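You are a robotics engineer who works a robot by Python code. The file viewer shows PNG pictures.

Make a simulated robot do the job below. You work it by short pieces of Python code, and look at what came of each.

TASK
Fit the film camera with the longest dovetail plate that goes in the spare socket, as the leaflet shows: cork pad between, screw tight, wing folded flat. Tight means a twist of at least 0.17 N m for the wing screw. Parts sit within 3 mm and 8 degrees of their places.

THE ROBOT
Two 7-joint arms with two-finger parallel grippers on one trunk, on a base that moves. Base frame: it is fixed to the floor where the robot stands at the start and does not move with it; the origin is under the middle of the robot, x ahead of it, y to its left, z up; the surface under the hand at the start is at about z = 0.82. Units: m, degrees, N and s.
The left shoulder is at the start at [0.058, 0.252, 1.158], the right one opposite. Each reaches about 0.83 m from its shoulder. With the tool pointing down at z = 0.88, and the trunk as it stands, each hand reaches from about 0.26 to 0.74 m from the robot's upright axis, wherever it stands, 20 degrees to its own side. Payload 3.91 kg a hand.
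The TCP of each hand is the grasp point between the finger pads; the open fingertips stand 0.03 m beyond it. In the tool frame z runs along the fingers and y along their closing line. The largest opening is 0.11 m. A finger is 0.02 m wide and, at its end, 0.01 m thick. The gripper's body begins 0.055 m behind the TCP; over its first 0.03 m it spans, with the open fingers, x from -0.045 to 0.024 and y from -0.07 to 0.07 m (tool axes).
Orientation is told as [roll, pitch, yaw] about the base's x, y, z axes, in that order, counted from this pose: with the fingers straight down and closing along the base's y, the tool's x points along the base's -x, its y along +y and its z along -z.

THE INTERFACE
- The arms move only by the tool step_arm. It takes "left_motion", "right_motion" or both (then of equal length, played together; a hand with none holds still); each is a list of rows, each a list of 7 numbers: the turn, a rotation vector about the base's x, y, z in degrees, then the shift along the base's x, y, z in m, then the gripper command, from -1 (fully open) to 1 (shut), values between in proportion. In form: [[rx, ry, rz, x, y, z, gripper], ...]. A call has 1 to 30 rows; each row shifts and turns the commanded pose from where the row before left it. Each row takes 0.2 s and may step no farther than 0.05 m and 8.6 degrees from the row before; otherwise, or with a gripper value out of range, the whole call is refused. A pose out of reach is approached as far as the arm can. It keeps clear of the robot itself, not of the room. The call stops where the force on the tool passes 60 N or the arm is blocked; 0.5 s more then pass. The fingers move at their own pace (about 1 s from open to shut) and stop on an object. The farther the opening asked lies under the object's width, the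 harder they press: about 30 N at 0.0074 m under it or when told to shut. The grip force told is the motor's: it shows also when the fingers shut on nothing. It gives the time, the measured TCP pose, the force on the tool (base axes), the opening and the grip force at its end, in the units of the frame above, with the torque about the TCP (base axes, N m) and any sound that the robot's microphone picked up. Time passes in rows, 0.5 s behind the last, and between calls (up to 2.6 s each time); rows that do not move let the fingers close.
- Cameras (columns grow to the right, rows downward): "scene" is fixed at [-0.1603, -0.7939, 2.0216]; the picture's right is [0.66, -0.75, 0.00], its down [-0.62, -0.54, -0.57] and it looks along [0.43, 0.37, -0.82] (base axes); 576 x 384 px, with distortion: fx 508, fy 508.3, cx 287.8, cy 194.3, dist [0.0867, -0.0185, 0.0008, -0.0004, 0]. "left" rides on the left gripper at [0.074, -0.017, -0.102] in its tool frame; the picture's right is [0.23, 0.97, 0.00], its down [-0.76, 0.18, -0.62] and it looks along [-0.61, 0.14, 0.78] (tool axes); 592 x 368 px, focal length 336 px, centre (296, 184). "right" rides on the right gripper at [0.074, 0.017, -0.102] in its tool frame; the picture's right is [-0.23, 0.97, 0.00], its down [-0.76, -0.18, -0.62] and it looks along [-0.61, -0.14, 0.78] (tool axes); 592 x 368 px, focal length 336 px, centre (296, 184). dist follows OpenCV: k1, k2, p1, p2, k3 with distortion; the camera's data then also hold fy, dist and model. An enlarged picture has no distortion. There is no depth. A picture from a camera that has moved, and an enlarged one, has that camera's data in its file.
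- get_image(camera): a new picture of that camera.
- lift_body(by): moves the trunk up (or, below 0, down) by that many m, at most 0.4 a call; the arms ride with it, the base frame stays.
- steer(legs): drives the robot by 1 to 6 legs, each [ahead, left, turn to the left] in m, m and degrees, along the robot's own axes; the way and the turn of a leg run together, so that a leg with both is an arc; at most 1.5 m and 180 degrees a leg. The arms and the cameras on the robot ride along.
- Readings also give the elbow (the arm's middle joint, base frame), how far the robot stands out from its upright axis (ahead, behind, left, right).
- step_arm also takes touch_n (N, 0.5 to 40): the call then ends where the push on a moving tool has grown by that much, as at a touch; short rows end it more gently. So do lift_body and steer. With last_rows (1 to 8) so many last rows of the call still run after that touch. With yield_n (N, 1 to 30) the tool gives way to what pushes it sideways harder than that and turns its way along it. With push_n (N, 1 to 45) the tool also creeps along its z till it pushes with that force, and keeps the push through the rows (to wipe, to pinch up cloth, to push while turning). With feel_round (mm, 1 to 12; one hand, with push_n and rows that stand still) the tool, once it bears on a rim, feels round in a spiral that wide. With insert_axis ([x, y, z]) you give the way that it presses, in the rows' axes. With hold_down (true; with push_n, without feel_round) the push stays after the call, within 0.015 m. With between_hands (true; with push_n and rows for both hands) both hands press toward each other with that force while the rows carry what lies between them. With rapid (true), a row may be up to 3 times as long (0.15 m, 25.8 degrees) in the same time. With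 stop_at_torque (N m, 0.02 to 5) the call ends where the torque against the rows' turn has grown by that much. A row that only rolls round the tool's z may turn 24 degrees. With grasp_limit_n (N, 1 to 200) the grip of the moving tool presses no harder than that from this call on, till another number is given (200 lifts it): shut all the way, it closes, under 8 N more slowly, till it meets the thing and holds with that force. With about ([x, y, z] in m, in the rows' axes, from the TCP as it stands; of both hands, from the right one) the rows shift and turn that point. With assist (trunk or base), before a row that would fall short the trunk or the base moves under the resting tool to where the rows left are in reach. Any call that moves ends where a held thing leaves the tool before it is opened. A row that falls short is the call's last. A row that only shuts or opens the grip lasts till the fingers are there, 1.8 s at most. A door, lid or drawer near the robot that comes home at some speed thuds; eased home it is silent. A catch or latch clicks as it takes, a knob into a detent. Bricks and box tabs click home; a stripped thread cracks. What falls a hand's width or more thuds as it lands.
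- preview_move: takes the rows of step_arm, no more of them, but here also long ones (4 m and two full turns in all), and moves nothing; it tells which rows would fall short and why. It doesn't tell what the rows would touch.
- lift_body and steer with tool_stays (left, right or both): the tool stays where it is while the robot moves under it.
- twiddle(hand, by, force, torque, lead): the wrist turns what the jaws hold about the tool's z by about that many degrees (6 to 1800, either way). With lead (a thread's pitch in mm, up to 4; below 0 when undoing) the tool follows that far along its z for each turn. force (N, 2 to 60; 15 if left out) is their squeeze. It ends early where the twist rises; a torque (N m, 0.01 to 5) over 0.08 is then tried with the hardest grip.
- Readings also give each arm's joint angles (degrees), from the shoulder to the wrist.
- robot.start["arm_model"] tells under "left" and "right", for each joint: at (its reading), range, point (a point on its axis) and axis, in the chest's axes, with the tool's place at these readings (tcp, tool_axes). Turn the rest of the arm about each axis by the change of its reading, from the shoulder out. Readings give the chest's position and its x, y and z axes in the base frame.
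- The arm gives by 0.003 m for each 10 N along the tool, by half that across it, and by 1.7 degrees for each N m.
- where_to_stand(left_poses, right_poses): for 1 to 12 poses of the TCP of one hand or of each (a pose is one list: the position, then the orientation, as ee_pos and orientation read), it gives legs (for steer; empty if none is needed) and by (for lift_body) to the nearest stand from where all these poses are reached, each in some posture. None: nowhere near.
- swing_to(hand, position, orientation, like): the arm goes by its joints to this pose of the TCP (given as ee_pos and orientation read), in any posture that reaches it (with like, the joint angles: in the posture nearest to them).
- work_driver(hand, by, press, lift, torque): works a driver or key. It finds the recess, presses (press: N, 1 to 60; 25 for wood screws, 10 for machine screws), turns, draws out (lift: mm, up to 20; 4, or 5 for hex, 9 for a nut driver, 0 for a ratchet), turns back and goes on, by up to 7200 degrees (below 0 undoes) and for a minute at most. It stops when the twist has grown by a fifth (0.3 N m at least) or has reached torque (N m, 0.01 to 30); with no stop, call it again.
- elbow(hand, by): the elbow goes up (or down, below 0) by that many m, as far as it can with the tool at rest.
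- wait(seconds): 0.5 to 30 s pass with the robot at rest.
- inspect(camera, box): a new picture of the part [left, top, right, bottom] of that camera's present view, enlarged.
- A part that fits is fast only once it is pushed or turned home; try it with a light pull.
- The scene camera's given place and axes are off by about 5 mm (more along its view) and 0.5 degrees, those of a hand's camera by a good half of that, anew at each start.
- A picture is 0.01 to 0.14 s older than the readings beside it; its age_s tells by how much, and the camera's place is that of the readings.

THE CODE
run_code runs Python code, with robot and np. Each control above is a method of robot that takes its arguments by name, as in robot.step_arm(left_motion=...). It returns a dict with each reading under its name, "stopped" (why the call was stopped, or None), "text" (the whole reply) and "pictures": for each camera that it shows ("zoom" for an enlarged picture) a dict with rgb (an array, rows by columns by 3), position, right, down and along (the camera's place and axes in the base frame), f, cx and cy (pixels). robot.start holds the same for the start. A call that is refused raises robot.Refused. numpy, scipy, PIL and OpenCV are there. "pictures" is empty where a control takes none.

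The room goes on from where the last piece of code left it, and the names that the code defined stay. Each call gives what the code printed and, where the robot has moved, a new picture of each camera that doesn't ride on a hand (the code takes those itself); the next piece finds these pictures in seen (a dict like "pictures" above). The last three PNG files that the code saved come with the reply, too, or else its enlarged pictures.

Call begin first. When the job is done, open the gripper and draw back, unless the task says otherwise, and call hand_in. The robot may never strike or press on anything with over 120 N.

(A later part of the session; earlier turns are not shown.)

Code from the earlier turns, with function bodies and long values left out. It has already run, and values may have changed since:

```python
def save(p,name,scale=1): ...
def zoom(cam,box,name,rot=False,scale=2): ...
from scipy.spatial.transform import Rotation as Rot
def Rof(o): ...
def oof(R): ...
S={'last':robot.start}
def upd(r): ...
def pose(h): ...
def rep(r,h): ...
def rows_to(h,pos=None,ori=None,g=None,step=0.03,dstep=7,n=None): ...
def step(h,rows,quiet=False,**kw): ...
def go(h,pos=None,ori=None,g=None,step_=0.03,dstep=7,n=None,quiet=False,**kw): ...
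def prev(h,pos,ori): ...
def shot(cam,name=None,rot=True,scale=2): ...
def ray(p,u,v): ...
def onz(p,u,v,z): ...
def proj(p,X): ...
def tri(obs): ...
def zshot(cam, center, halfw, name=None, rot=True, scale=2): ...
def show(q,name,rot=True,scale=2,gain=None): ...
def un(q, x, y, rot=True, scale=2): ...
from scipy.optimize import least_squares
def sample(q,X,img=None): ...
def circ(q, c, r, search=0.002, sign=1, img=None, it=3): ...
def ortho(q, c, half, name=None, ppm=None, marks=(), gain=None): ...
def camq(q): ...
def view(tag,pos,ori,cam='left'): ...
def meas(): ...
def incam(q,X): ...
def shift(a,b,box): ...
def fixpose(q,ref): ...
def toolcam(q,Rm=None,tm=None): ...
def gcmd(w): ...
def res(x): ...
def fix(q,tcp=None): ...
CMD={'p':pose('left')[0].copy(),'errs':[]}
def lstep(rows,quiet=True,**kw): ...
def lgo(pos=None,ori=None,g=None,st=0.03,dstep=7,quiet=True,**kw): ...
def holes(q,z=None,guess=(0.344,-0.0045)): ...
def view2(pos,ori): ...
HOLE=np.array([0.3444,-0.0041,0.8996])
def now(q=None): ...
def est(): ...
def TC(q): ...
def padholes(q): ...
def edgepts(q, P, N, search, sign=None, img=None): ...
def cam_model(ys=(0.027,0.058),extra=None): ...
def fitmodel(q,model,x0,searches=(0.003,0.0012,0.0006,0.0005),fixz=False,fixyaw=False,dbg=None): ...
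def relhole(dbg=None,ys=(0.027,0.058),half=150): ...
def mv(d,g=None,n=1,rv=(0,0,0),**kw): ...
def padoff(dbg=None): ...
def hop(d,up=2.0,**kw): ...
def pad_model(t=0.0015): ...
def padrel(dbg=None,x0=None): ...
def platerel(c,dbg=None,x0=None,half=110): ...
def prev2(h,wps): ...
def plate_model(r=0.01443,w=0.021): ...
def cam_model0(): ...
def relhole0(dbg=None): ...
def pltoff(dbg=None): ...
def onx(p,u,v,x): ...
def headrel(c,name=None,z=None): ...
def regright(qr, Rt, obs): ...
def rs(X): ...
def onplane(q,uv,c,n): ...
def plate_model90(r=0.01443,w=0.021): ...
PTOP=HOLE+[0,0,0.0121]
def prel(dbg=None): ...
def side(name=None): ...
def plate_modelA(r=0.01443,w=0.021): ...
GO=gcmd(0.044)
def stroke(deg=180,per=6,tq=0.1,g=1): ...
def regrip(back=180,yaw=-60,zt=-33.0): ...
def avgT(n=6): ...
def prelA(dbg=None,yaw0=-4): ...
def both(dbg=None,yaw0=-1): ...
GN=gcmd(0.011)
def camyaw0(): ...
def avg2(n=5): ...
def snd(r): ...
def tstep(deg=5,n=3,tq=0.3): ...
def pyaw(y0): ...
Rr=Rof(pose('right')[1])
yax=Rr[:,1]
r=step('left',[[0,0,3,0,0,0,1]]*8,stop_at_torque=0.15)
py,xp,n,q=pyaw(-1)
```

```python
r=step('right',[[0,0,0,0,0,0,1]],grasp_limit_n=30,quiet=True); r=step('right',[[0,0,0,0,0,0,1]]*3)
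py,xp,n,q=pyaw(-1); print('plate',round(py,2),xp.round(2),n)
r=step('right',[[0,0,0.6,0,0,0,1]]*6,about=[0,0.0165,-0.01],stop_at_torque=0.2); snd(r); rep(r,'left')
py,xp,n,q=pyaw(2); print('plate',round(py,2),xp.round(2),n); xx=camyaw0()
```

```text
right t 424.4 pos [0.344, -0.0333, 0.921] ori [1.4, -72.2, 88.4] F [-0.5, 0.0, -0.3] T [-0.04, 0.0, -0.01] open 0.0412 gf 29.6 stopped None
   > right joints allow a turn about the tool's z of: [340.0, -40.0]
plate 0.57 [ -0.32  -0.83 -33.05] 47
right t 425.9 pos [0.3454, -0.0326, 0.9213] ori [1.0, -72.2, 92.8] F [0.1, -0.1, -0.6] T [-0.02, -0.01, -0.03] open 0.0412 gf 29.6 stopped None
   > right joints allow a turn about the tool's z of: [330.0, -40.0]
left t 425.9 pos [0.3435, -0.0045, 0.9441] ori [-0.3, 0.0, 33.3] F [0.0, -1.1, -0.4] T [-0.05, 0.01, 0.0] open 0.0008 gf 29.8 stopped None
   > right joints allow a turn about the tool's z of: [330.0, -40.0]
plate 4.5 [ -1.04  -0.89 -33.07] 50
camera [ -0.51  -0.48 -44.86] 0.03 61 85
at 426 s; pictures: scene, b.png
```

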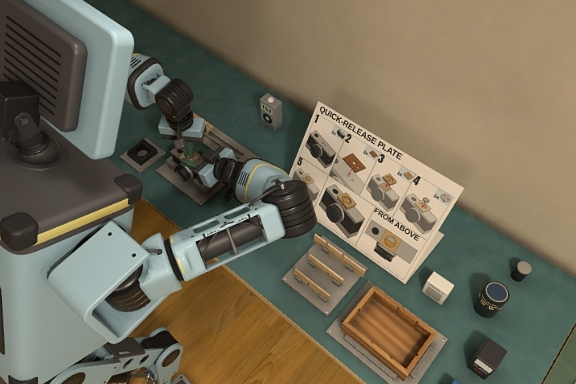

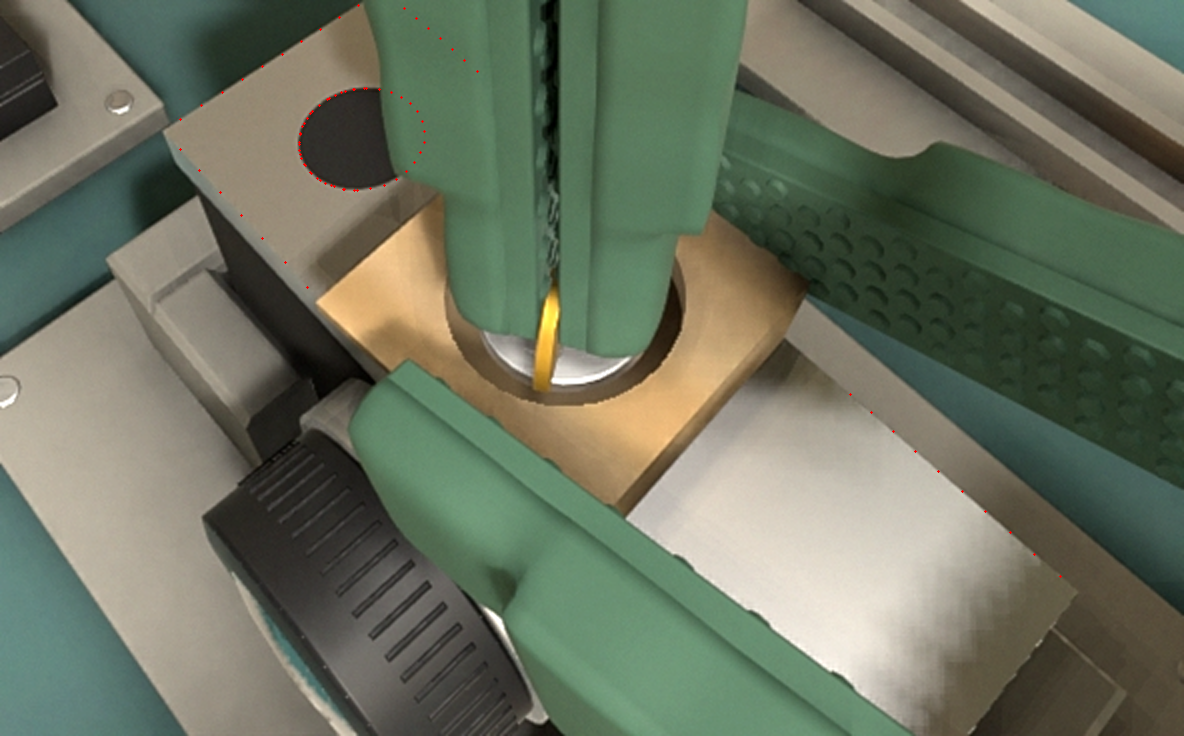

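```python
for d in (45,30):
    r=step('left',[[0,0,-2.5,0,0,0,1]]*int(d/2.5),stop_at_torque=0.25); snd(r)
    py,xp,n,q=pyaw(4); print('plate',round(py,2),xp.round(2),n)
    if r['stopped']: break
while not r['stopped'] and S['last']['left_orientation'][2]>-66 and r['left_ft_torque'][2]<0.25:
    r=tstep(5,tq=0.25)
py,xp,n,q=pyaw(4); print('plate',round(py,2),xp.round(2),n); show(q,'a.png')
```

```text
left t 429.8 pos [0.3436, -0.004, 0.9446] ori [-0.1, -0.1, -11.5] F [-1.7, -1.5, -0.5] T [-0.07, 0.03, 0.1] open 0.0008 gf 30.1 stopped None
   > left joints allow a turn about the tool's z of: [240.0, -100.0]
plate 4.21 [ -0.94  -0.62 -33.23] 47
left t 432.5 pos [0.3437, -0.0039, 0.9446] ori [-0.3, -0.1, -41.2] F [-0.4, -0.4, -0.3] T [0.0, 0.02, 0.16] open 0.0007 gf 29.8 stopped None
   > left joints allow a turn about the tool's z of: [210.0, -130.0]
plate 3.93 [ -1.4   -0.71 -32.94] 55
t 433.4 yaw -46.6 TL [-0.03, 0.01, 0.17] FL [-0.4, -0.3, -0.7] TRz 0.1 open 0.0008 
t 434.1 yaw -51.0 TL [-0.05, 0.0, 0.21] FL [-1.0, -1.0, -0.2] TRz 0.1 open 0.0008 
t 435.1 yaw -56.1 TL [-0.06, 0.06, 0.19] FL [-1.4, -0.5, 0.1] TRz 0.05 open 0.0008 
t 436.0 yaw -61.2 TL [0.03, 0.04, 0.15] FL [-1.7, -0.3, 0.1] TRz 0.06 open 0.0008 
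t 436.8 yaw -66.3 TL [0.06, 0.06, 0.24] FL [0.3, -2.1, 0.4] TRz 0.07 open 0.0009 
plate 4.06 [ -1.23   1.55 -27.18] 22
at 437 s; pictures: scene, a.png
```

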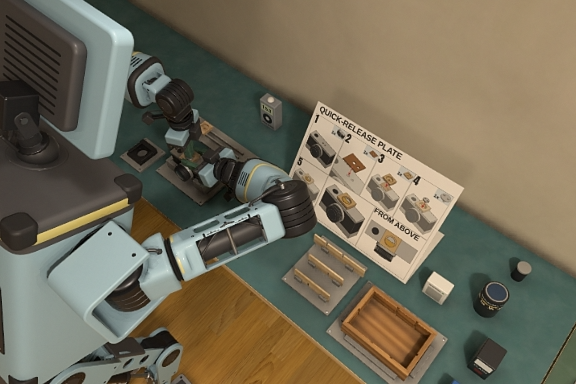

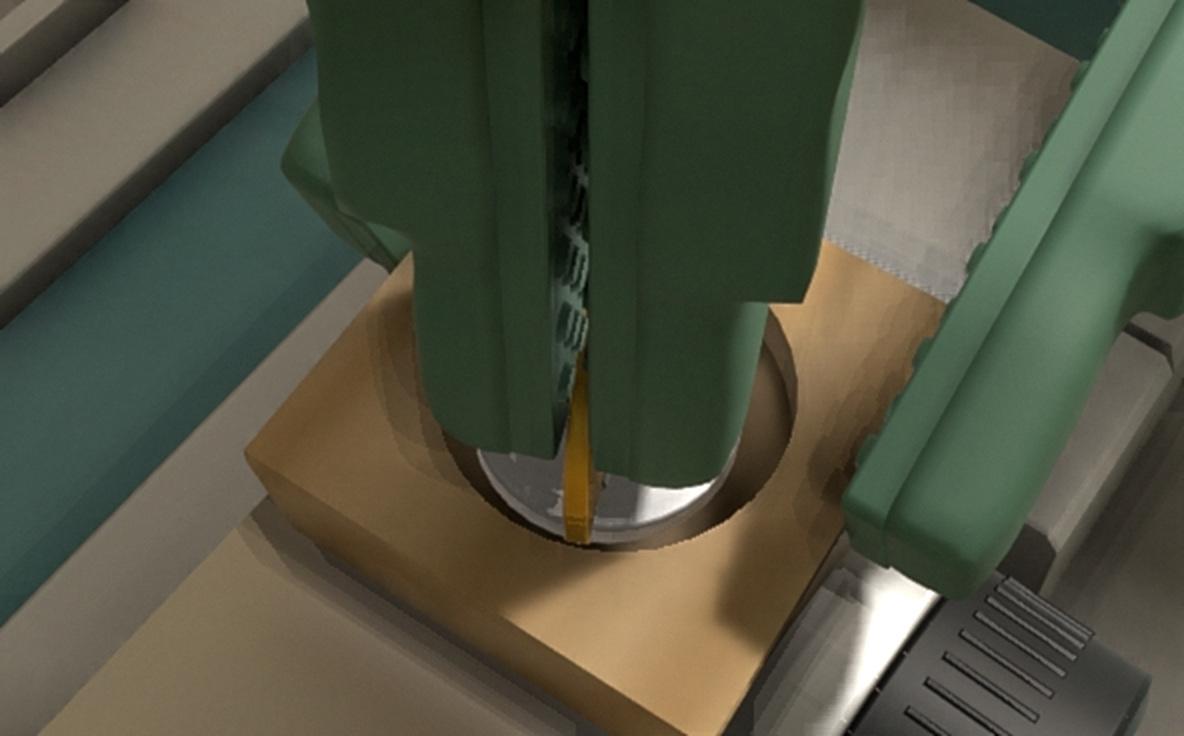

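```python
r=step('right',[[0,0,0,0,0,0,gcmd(0.056)]]*2,quiet=True)
py=3.5
for i in range(14):
    r=tstep(5,tq=0.25); py_,xp,n,q=pyaw(py); print('     plate',round(py_,2),xp.round(2),n)
    if n>35: py=py_
    if r['stopped'] or (r['left_ft_torque'][2]>0.215 and r['left_orientation'][2]<-115) or r['left_ft_torque'][2]>0.28 or py<-6: break
show(q,'a.png')
```

```text
t 438.6 yaw -71.6 TL [0.04, -0.01, 0.06] FL [-0.4, -0.1, -0.6] TRz -0.0 open 0.0007 
     plate 3.63 [ -1.18  -0.04 -32.97] 52
t 439.4 yaw -76.5 TL [0.0, -0.04, 0.07] FL [0.4, 0.8, -0.6] TRz -0.01 open 0.0007 
     plate 3.37 [-1.120e+00 -3.000e-02 -3.301e+01] 53
t 440.2 yaw -81.5 TL [0.04, -0.02, 0.06] FL [0.5, -0.4, -0.5] TRz 0.01 open 0.0007 
     plate 2.78 [ -1.06   0.11 -32.93] 53
t 441.0 yaw -86.5 TL [0.02, 0.02, 0.08] FL [-0.4, 0.7, 0.1] TRz 0.03 open 0.0007 
     plate 2.45 [ -1.06   0.14 -32.99] 51
t 441.8 yaw -91.5 TL [0.06, -0.05, 0.06] FL [0.4, 1.4, -0.5] TRz 0.02 open 0.0007 
     plate 1.97 [ -0.93   0.26 -32.95] 55
t 442.8 yaw -96.9 TL [-0.08, 0.01, 0.07] FL [0.8, -1.3, -0.8] TRz 0.01 open 0.0007 
     plate 1.58 [ -0.79   0.21 -33.05] 56
t 443.7 yaw -101.4 TL [-0.04, 0.02, 0.12] FL [-0.8, -0.3, 0.0] TRz -0.05 open 0.0007 
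     plate 1.02 [ -0.74   0.24 -33.  ] 52
t 444.4 yaw -106.2 TL [0.06, -0.03, 0.16] FL [-1.4, 0.0, 0.3] TRz -0.01 open 0.0007 
     plate 0.69 [ -0.67   0.27 -32.95] 54
t 445.4 yaw -111.7 TL [-0.01, -0.06, 0.16] FL [1.0, -0.6, 0.3] TRz 0.01 open 0.0008 
     plate 0.27 [ -0.66   0.32 -32.98] 54
t 446.2 yaw -116.4 TL [0.0, -0.01, 0.16] FL [-0.8, -1.0, -1.1] TRz 0.01 open 0.0008 
     plate -0.16 [ -0.69   0.43 -32.82] 53
t 447.0 yaw -121.5 TL [0.08, -0.04, 0.16] FL [-0.9, 0.0, 0.1] TRz -0.01 open 0.0008 
     plate -0.67 [ -0.6    0.53 -32.73] 53
t 447.8 yaw -126.5 TL [-0.02, 0.0, 0.24] FL [-0.3, -0.9, 0.3] TRz -0.02 open 0.0008 
     plate -1.17 [ -0.67   0.57 -32.72] 46
at 448 s; pictures: scene, a.png
```

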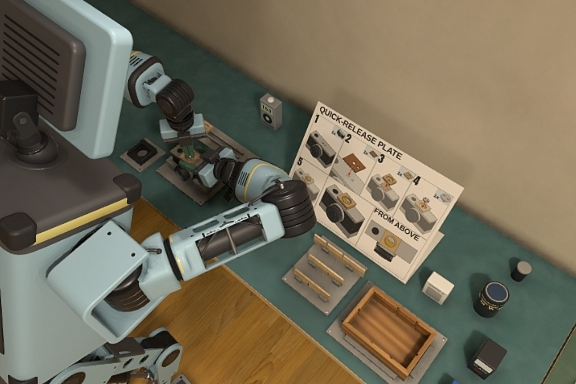

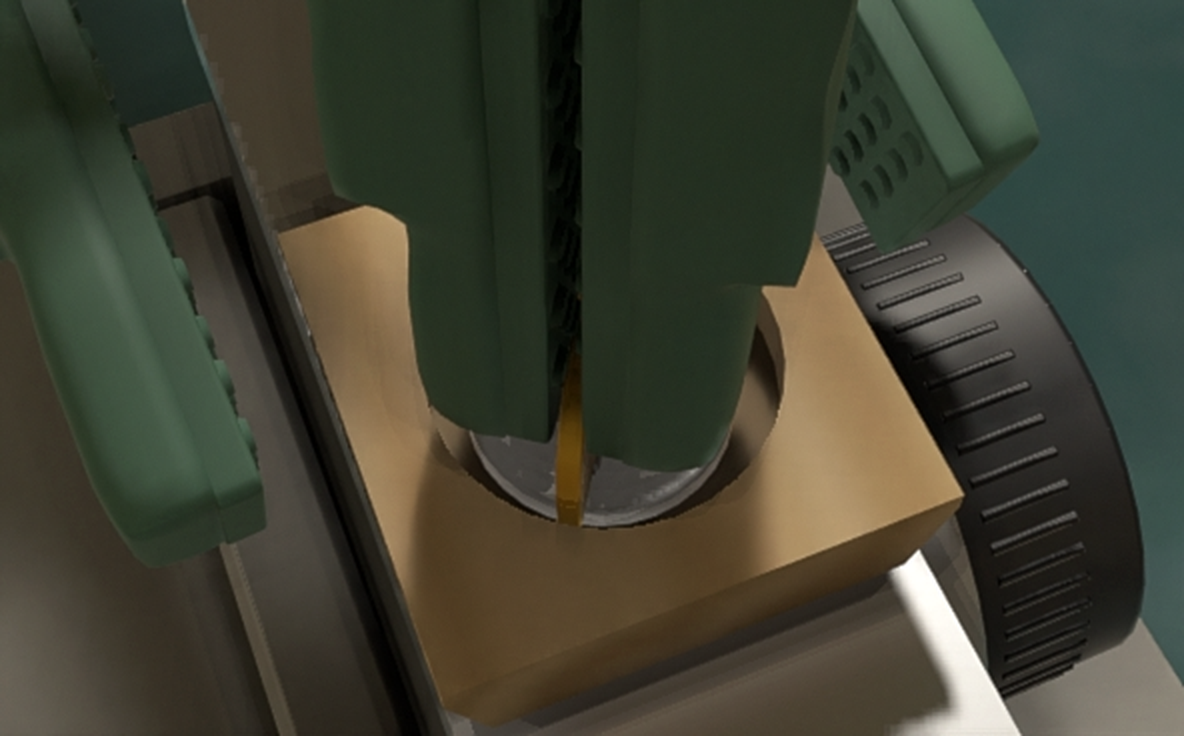

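```python
last=[]
for i in range(5):
    r=tstep(3.5,tq=0.25); last.append(r['left_ft_torque'][2]); py_,xp,n,q=pyaw(py); print('     plate',round(py_,2),xp.round(2),n)
    if n>35: py=py_
    if r['stopped'] or (len(last)>=2 and np.mean(last[-2:])>0.25) or last[-1]>0.3: break
T,F,TR,FR=avg2(4)
```

```text
t 448.5 yaw -129.7 TL [-0.02, -0.08, 0.21] FL [1.7, -1.7, -0.5] TRz 0.02 open 0.0013 
     plate -1.63 [ -0.54   0.55 -32.82] 51
t 449.4 yaw -133.4 TL [-0.04, 0.02, 0.23] FL [-1.6, -0.2, 0.1] TRz -0.01 open 0.0013 
     plate -2.05 [ -0.35   0.58 -32.73] 49
t 450.3 yaw -136.9 TL [0.06, -0.09, 0.23] FL [0.3, -1.5, -1.1] TRz 0.02 open 0.0013 
     plate -2.47 [ -0.34   0.44 -32.75] 50
SOUND heard: click
t 451.1 yaw -140.3 TL [0.07, 0.04, 0.24] FL [-1.2, -0.7, -0.1] TRz -0.02 open 0.0013 
     plate -2.9 [  0.09   0.04 -32.83] 54
t 452.0 yaw -143.8 TL [0.04, 0.12, 0.28] FL [-0.5, 0.7, 0.0] TRz -0.01 open 0.0013 
     plate -3.35 [  0.21  -0.   -32.71] 49
yaw -144.3 TL [0.06  0.065 0.14 ] FL [-0.5 -0.2  0.1] | TR [-0.02 -0.01  0.02] FR [ 0.1 -0.1  0.1] 0.0012
at 454 s; pictures: scene, 980_zoom.png, 983_zoom.png, 986_zoom.png
```

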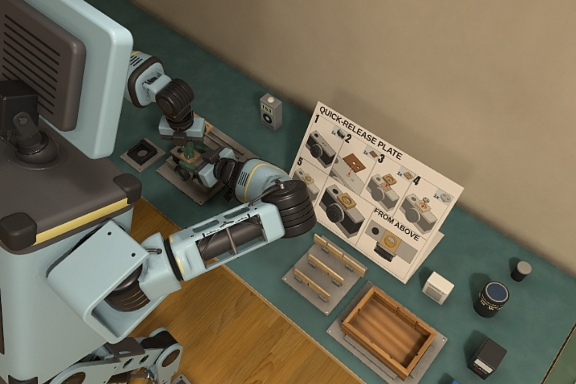

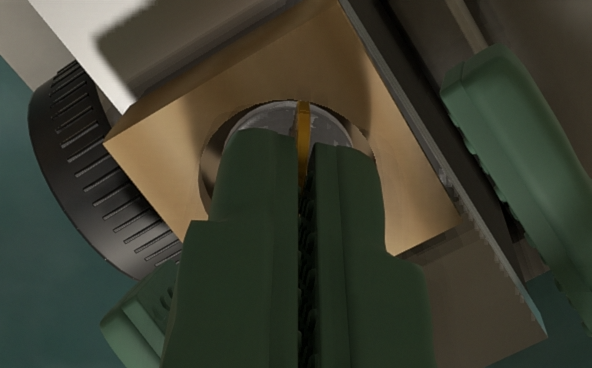

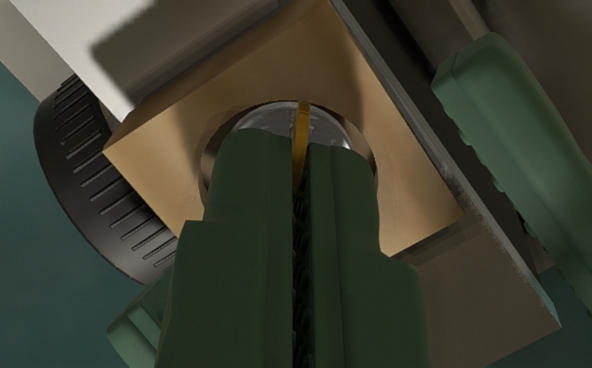

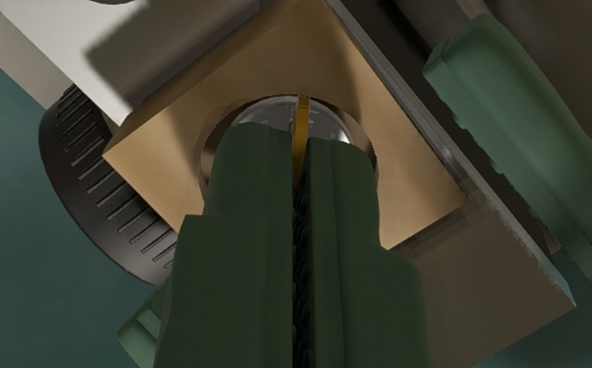

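```python
r=step('left',[[0,0,0,0,0,0,GN]]*2); 
CMD['p']=np.array(r['left_ee_pos']); CMD['errs']=[]
r=mv([0,0,22],n=4); snd(r); r=mv([0,0,25],n=2,g=gcmd(0.06))
r=step('right',[[0,0,0,0,-0.01,0.001,gcmd(0.062)]]*4,touch_n=5)
r=go('right',[0.345,-0.125,0.938],[0,-72,90],step_=0.015)
r=lgo([0.344,-0.004,0.972],[0,0,-144]); rep(r,'left')
x,qq=prelA('a.png',-3)
qr=zshot('right',PTOP,50,'b.png')
```

```text
left t 455.4 pos [0.3437, -0.0037, 0.9449] ori [-0.2, -0.3, -144.3] F [0.4, -0.2, -0.4] T [0.01, 0.0, 0.01] open 0.0109 gf 0.2 stopped None
   > left joints allow a turn about the tool's z of: [110.0, -230.0]
right t 459.6 pos [0.3449, -0.0722, 0.926] ori [0.0, -72.1, 93.3] F [-0.5, 0.4, 0.7] T [-0.01, 0.0, 0.01] open 0.0622 gf 0.0 stopped None
   > right joints allow a turn about the tool's z of: [330.0, -40.0]
right t 460.8 pos [0.3439, -0.1261, 0.9371] ori [0.0, -72.1, 90.3] F [0.0, 0.3, -0.2] T [0.03, 0.0, 0.0] open 0.0622 gf 0.1 stopped None
   > right joints allow a turn about the tool's z of: [320.0, -40.0]
left t 461.4 pos [0.3437, -0.0042, 0.9721] ori [0.3, 0.2, -144.2] F [-0.1, -0.4, -0.4] T [-0.03, 0.01, -0.02] open 0.0598 gf 0.1 stopped None
   > left joints allow a turn about the tool's z of: [110.0, -230.0]
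plate [ -0.27  -0.81 -60.06] -3.4 0.2 88 96 [-0.1, -0.4, -0.4] [-0.03, 0.01, -0.02] [0.3, 0.2, -144.2] [ 0.3443 -0.004   0.9714]
at 461 s; pictures: scene, a.png, b.png
```

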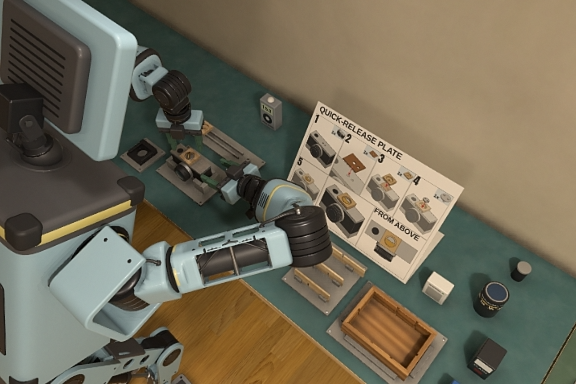

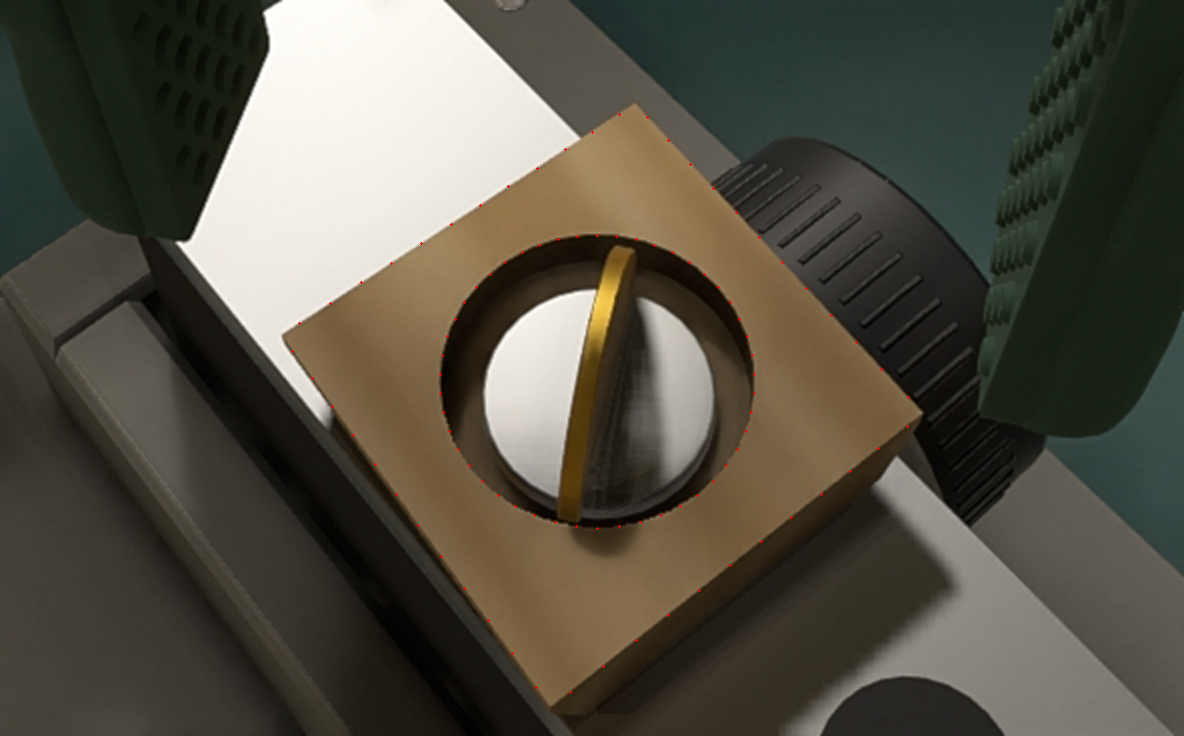

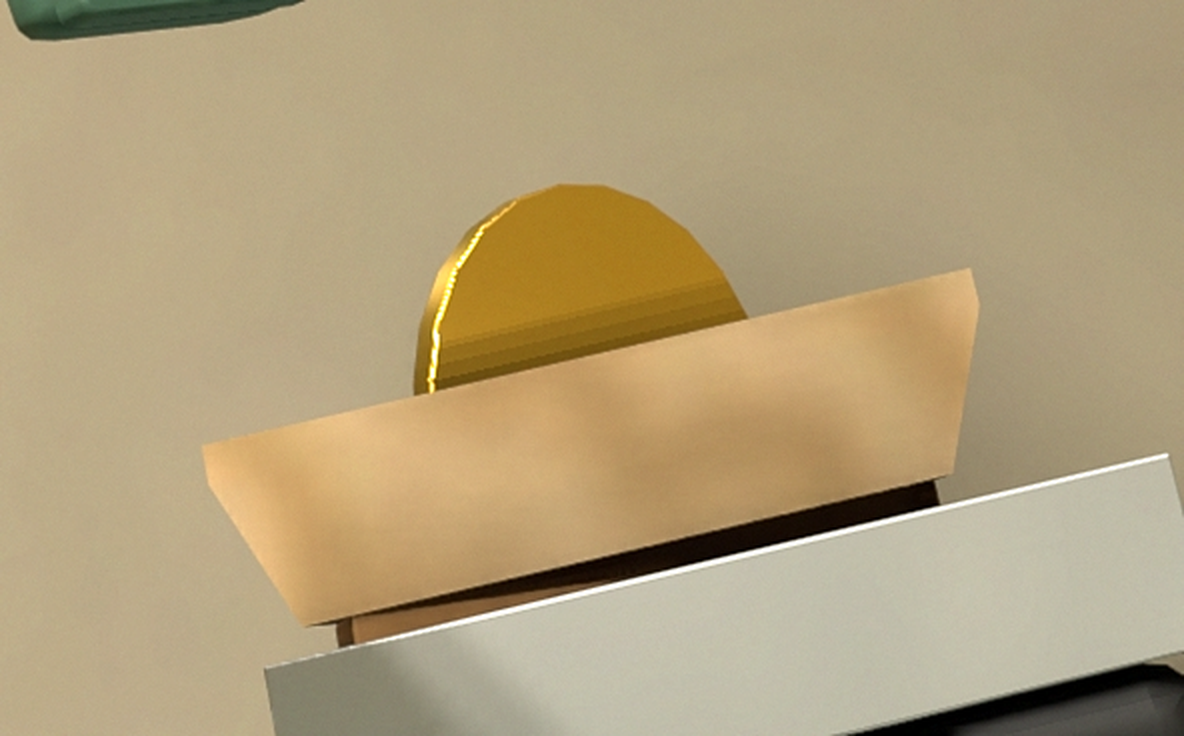

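```python
prev2('right',[([0.325,-0.15,0.95],[0,-62,78]),([0.30,-0.15,0.935],[0,-50,65])])
r=go('right',[0.325,-0.15,0.948],[0,-62,78],g=-1,step_=0.015,dstep=4)
r=go('right',[0.30,-0.15,0.932],[0,-50,65],step_=0.015,dstep=4)
p=shot('right'); u,v=proj(p,HOLE+[0,0,0.012]); SBOX=[int(u-50),int(v-31),int(u+50),int(v+31)]
sq=side('a.png')
```

```text
5 every row is in reach
right t 462.6 pos [0.3255, -0.1496, 0.9482] ori [0.4, -62.0, 77.5] F [0.1, -0.5, -0.4] T [0.01, 0.01, 0.02] open 0.11 gf 0.0 stopped None
   > right joints allow a turn about the tool's z of: [340.0, -50.0]
right t 464.0 pos [0.2993, -0.1496, 0.9321] ori [-0.2, -50.0, 65.1] F [-0.2, -0.2, 0.9] T [-0.03, 0.02, 0.0] open 0.11 gf 0.1 stopped None
   > right joints allow a turn about the tool's z of: [360.0, -60.0]
at 464 s; pictures: scene, a.png
```

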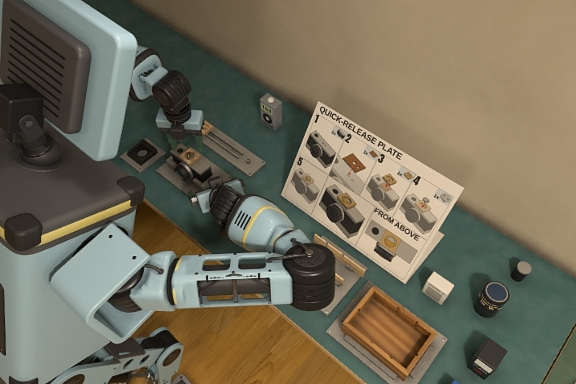

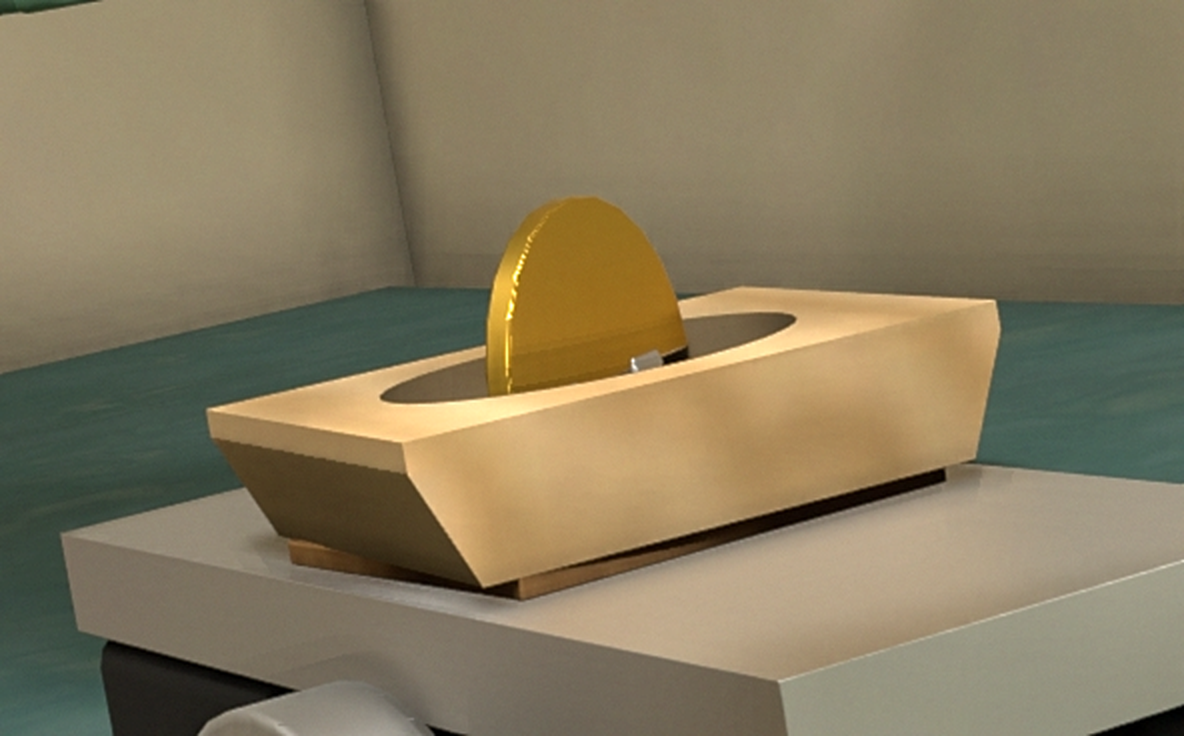

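```python
def Rz_(a): return Rot.from_euler('z',a,degrees=True).as_matrix()
def fitside(sq,base,edge,pad,plate):
    def rs(v):
        c=HOLE+v[:3]*1e-3; Rc=Rz_(v[3]); out=[]
        for X,uv in base: out+=list(proj(sq,c+Rc@np.array(X)*1e-3)-np.array(un(sq,*uv)[1:]))
        for A,B,uv in edge:
            a=proj(sq,c+Rc@np.array(A)*1e-3); b=proj(sq,c+Rc@np.array(B)*1e-3); d=(b-a)/np.linalg.norm(b-a); w=np.array(un(sq,*uv)[1:])-a; out.append(d[0]*w[1]-d[1]*w[0])
        for X,uv in pad: out+=list(proj(sq,c+Rc@(np.array([v[4],v[5],0])+Rz_(v[6])@np.array(X))*1e-3)-np.array(un(sq,*uv)[1:]))
        for X,uv in plate: out+=list(proj(sq,c+Rc@(np.array([v[7],v[8],v[10]])+Rz_(v[9])@np.array(X))*1e-3)-np.array(un(sq,*uv)[1:]))
        out+=list(v[:3]/3)+[v[8]/0.5,(v[10]-11.8)/0.2]
        return np.array(out)
    s_=least_squares(rs,[0,0,0,0,0,0,0,0,0,0,11.8]); v=s_.x; sd=np.sqrt(np.diag(np.linalg.inv(s_.jac.T@s_.jac)))*0.6
    print('camera yaw %.2f | pad x %.2f y %.2f yaw %.2f | plate x %.2f y %.2f yaw %.2f z %.2f'%(v[3],*v[4:11])); print('sd',sd.round(2),'res',np.abs(s_.fun).max().round(2))
fitside(sq,[([-20,62.45,0],(62,533)),([-20,-62.45,0],(780,682))],[([-20,-62.45,0],[20,-62.45,0],(1180,561)),([20,-62.45,0],[20,62.45,0],(1180,484)),([-20,62.45,0],[20,62.45,0],(240,488))],
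 [([-16,19,0],(292,564)),([-16,-19,0],(522,600)),([16,-19,0],(945,481))],[([-21,21,0],(207,409)),([-21,-21,0],(403,443)),([21,-21,0],(996,301)),([21,21,0],(738,287))])
```

```text
camera yaw -0.31 | pad x -0.48 y 0.48 yaw 1.67 | plate x -0.17 y -0.11 yaw -2.67 z 11.68
sd [0.15 0.37 0.07 0.06 0.14 0.31 0.18 0.13 0.26 0.13 0.06] res 1.8
at 464 s; pictures: none, as the robot has not moved
```

```python
U=np.array([np.sin(np.radians(144.3)),np.cos(np.radians(144.3)),0]); V=np.array([-U[1],U[0],0]); print(U,Rof(pose('left')[1])[:,1])
def fpos(dbg=None):
    q=zshot('left',PTOP,105); t=now(q); qq=fix(q,[0,0,0])
    x,e,n,nt=fitmodel(qq,plate_modelA(),[*(PTOP+[-0.0003,-0.0005,-0.0003]-t),np.radians(-3.3)],dbg=dbg,searches=(0.0025,0.0015,0.001,0.0006,0.0005))
    w=S['last']['left_opening']*1e3; c=x[:3]*1e3
    f=np.array([-c@U-w/2,-c@V,-c[2]-30]); print('finger s,v,h',f.round(2),'yaw',np.degrees(x[3]).round(1),n,'F',S['last']['left_force']); return f
r=lstep([[0,0,0,0,0,0,GO]]); f=fpos()
r=mv(U*(-5-f[0])+V*(-f[1])+[0,0,-10],n=3); f=fpos()
r=mv(U*(-4.5-f[0])+V*(-f[1])+[0,0,7-f[2]],n=4,touch_n=3); f=fpos('b.png'); sq=side('a.png')
```

```text
[ 0.58354121 -0.81208353  0.        ] [ 0.58492742 -0.81106874  0.00523589]
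finger s,v,h [-22.69   0.53  30.24] yaw -3.4 86 F [0.2, 0.4, 0.3]
finger s,v,h [-4.34 -0.03 20.58] yaw -3.4 75 F [1.0, 0.1, -0.6]
finger s,v,h [-4.47  0.71  6.9 ] yaw -3.4 75 F [-0.6, -0.6, -0.9]
at 467 s; pictures: scene, b.png, a.png
```

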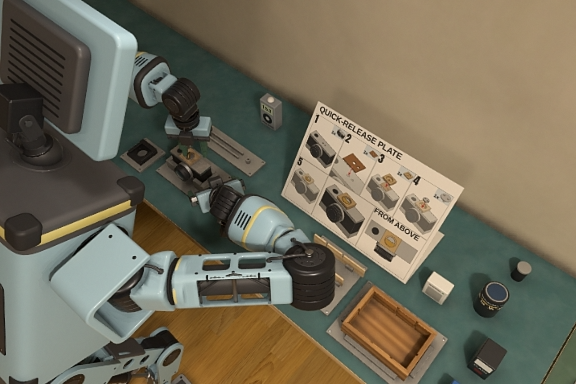

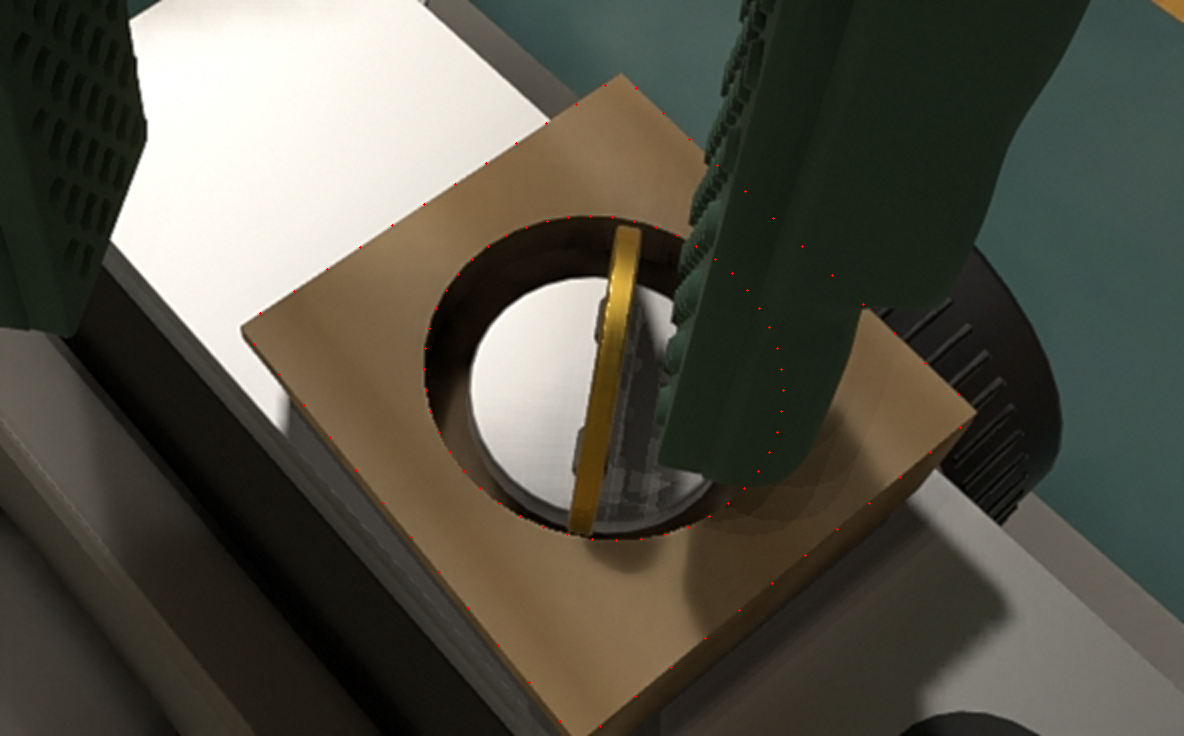

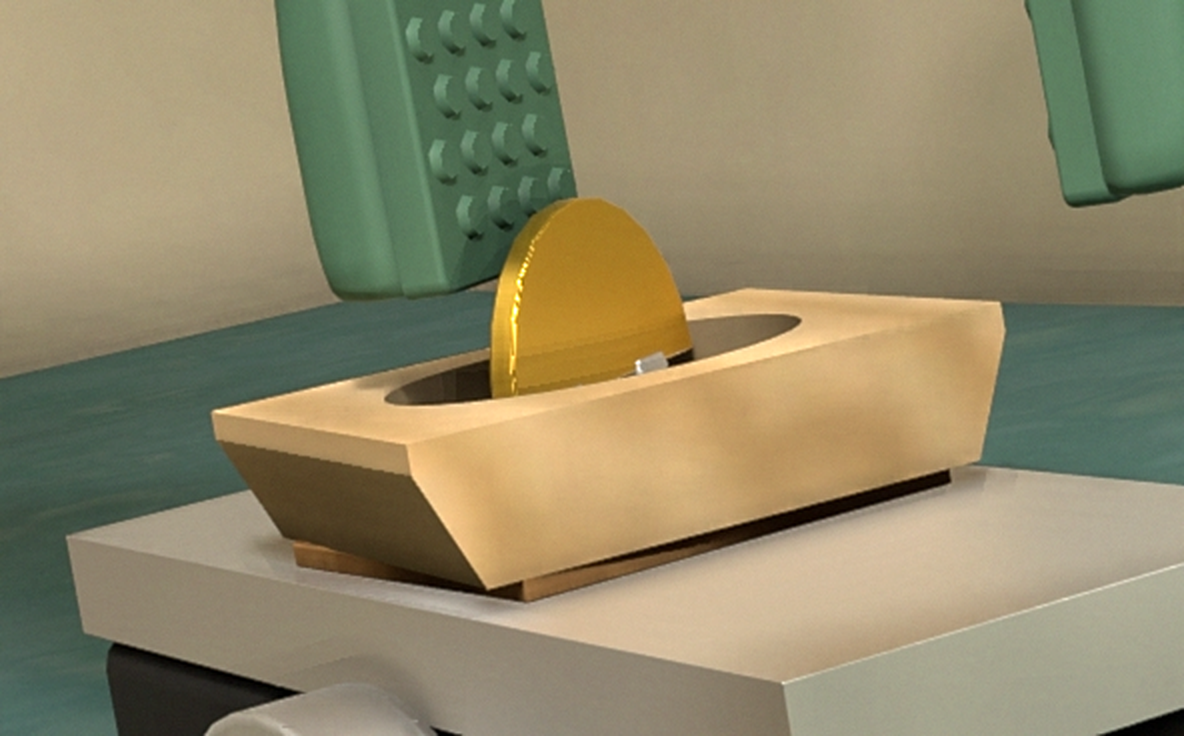

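```python
r=mv(U*7.5+V*-0.4+[0,0,-0.5],n=8,touch_n=3,quiet=False); f=fpos('b.png'); sq=side('a.png')
```

```text
left t 468.8 pos [0.3587, -0.0239, 0.9474] ori [0.2, 0.2, -144.2] F [-0.6, -0.5, 0.0] T [0.01, -0.01, 0.0] open 0.044 gf 0.1 stopped None
   > left joints allow a turn about the tool's z of: [100.0, -230.0]
finger s,v,h [ 2.91 -0.29  5.6 ] yaw -3.3 73 F [-0.6, -0.5, 0.0]
at 469 s; pictures: scene, b.png, a.png
```

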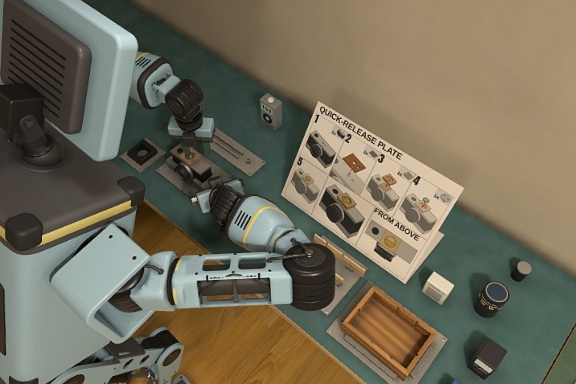

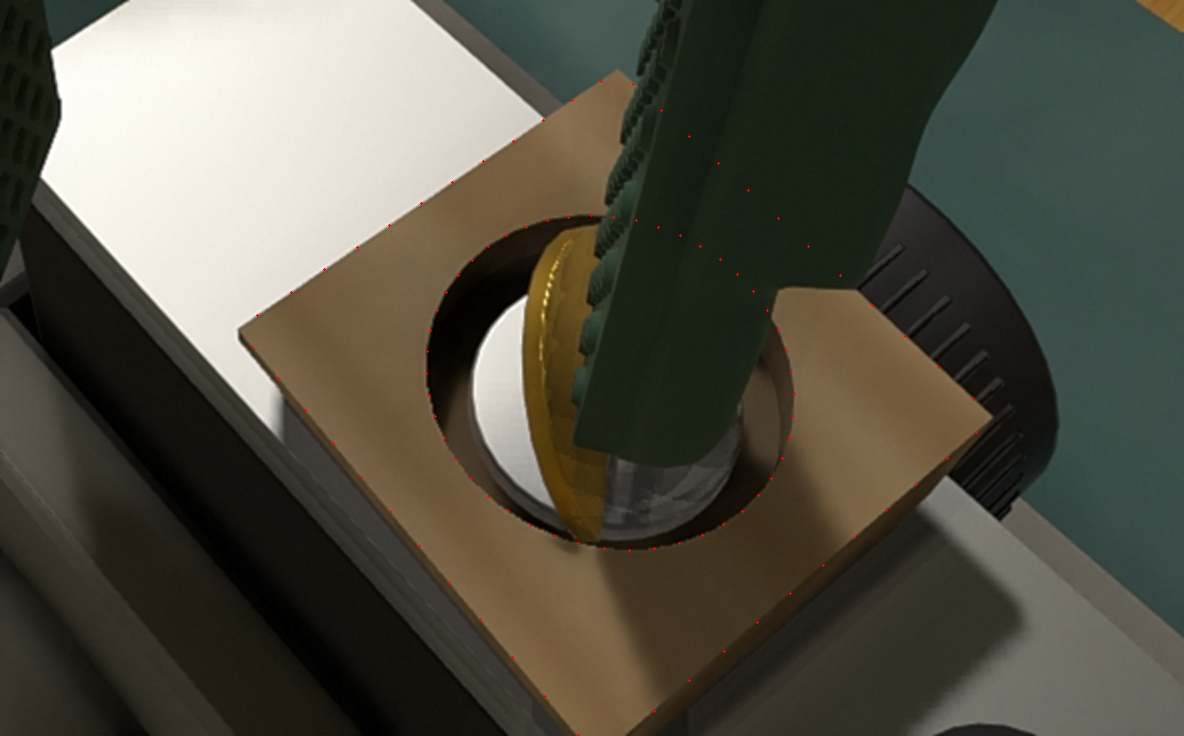

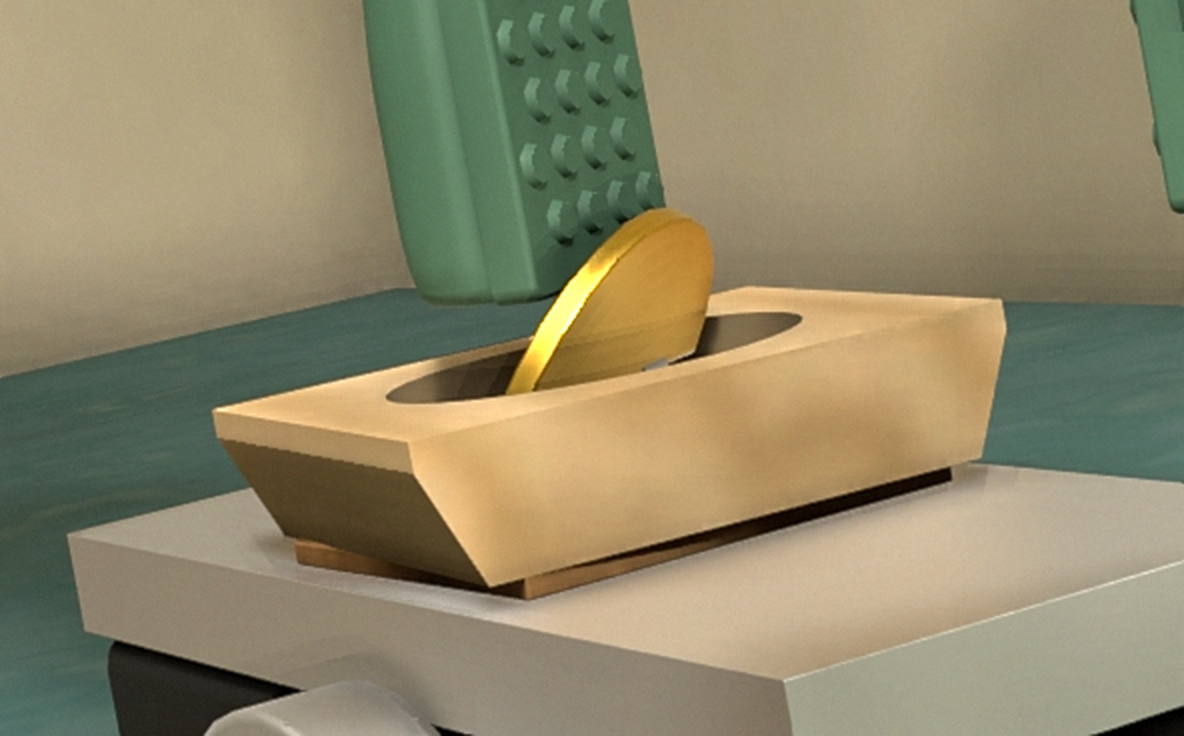

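```python
r=mv(U*(7.3-f[0])+V*(-f[1]*0.5)+[0,0,2.2-f[2]],n=6,touch_n=3,quiet=False); f=fpos('b.png')
r=mv(U*(7.3-f[0])*0.6+V*(-f[1]*0.5)+[0,0,-2.2-f[2]],n=8,touch_n=3,quiet=False); f=fpos('b.png'); sq=side('a.png')
```

```text
left t 470.3 pos [0.3617, -0.0279, 0.9442] ori [0.2, 0.3, -144.2] F [-0.1, 0.0, 0.3] T [-0.01, 0.03, 0.0] open 0.044 gf 0.3 stopped None
   > left joints allow a turn about the tool's z of: [100.0, -230.0]
finger s,v,h [ 7.05 -0.59  2.76] yaw -3.3 74 F [-0.1, 0.0, 0.3]
left t 472.2 pos [0.3613, -0.0286, 0.94] ori [0.2, 0.3, -144.2] F [0.2, 0.3, 1.7] T [0.02, 0.06, 0.0] open 0.044 gf 0.1 stopped None
   > left joints allow a turn about the tool's z of: [100.0, -230.0]
finger s,v,h [ 7.77 -0.31 -0.52] yaw -3.3 66 F [0.2, 0.3, 1.7]
at 472 s; pictures: scene, b.png, a.png
```

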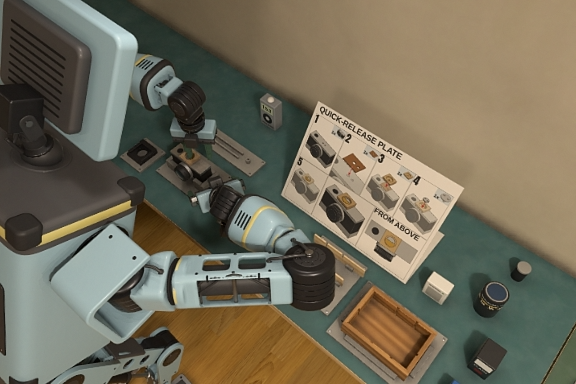

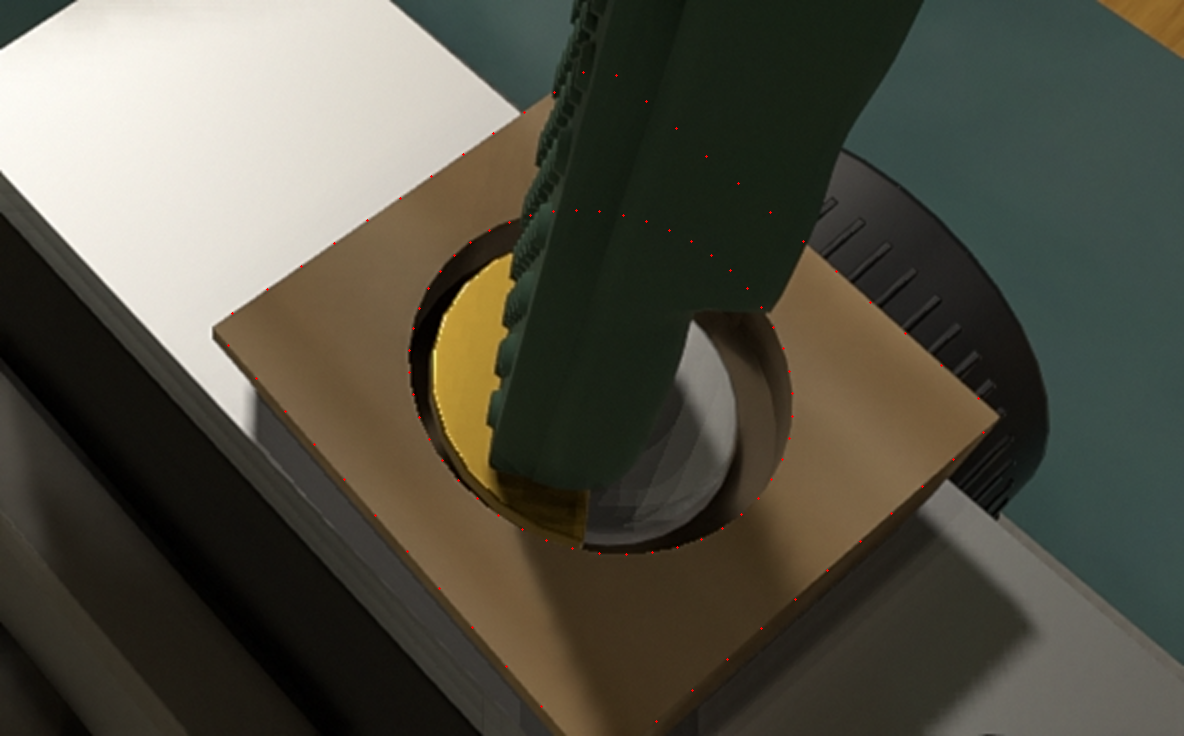

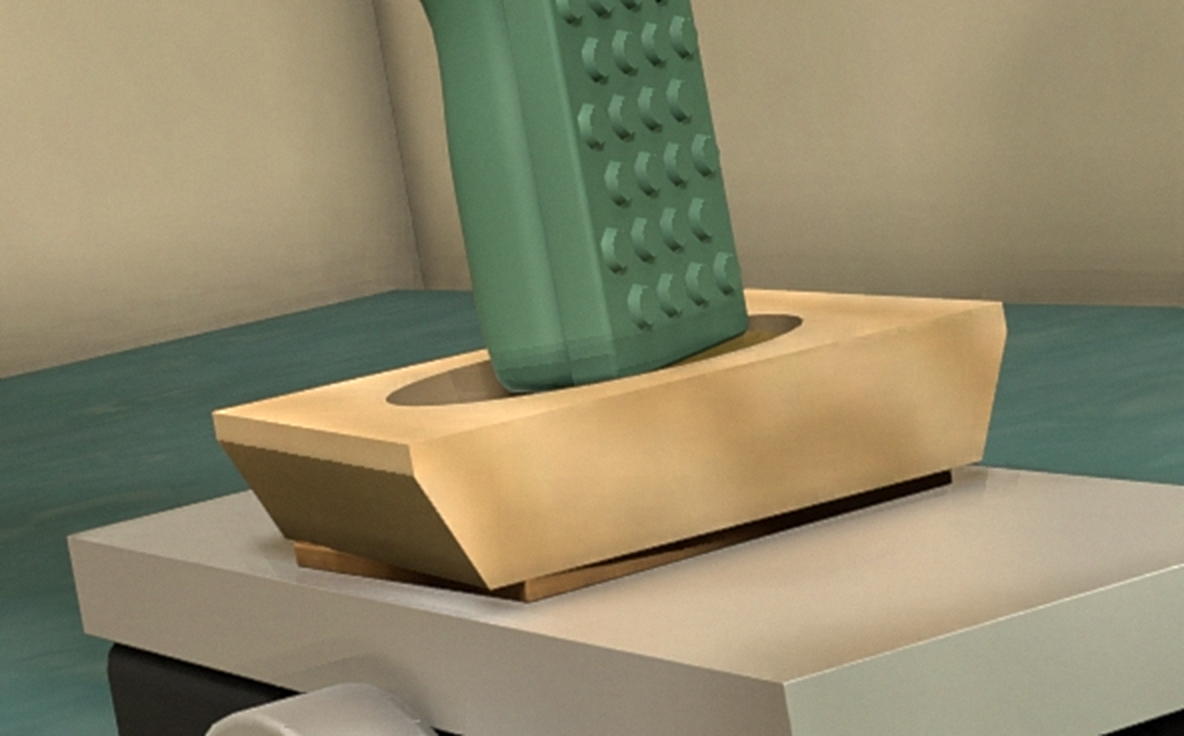

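```python
r=mv([0,0,-1.2],n=4,touch_n=2.5,quiet=False); f=fpos()
r=mv([0,0,12],n=4,quiet=False); r=mv([0,0,25],n=2,g=gcmd(0.08))
r=upd(robot.wait(seconds=2))
sq=side('a.png')
r=lgo([0.344,-0.004,0.972],[0,0,-144]); x,qq=prelA(None,-3); show(qq,'b.png')
```

```text
left t 473.1 pos [0.3613, -0.0286, 0.94] ori [0.2, 0.3, -144.2] F [0.1, 0.2, 0.4] T [-0.02, -0.01, 0.0] open 0.044 gf 0.0 stopped stopped in row 2 (left hand): the force on the tool changed by as much as was asked; the commanded pose now lies on the row's line, as far along as the tool got
   > left joints allow a turn about the tool's z of: [100.0, -230.0]
   > stopped in row 2 (left hand): the force on the tool changed by as much as was asked; the commanded pose now lies on the row's line, as far along as the tool got
finger s,v,h [ 7.73 -0.36 -0.52] yaw -3.2 67 F [0.1, 0.2, 0.4]
left t 474.3 pos [0.3604, -0.0285, 0.9532] ori [0.3, 0.3, -144.2] F [0.6, 0.0, -0.1] T [-0.01, 0.01, 0.03] open 0.044 gf 0.1 stopped None
   > left joints allow a turn about the tool's z of: [100.0, -230.0]
plate [  0.27  -0.38 -60.23] -3.17 0.19 91 96 [0.3, -0.2, -0.3] [-0.01, 0.0, -0.01] [-0.1, -0.2, -144.1] [ 0.3439 -0.0037  0.9711]
at 478 s; pictures: scene, a.png, b.png
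```

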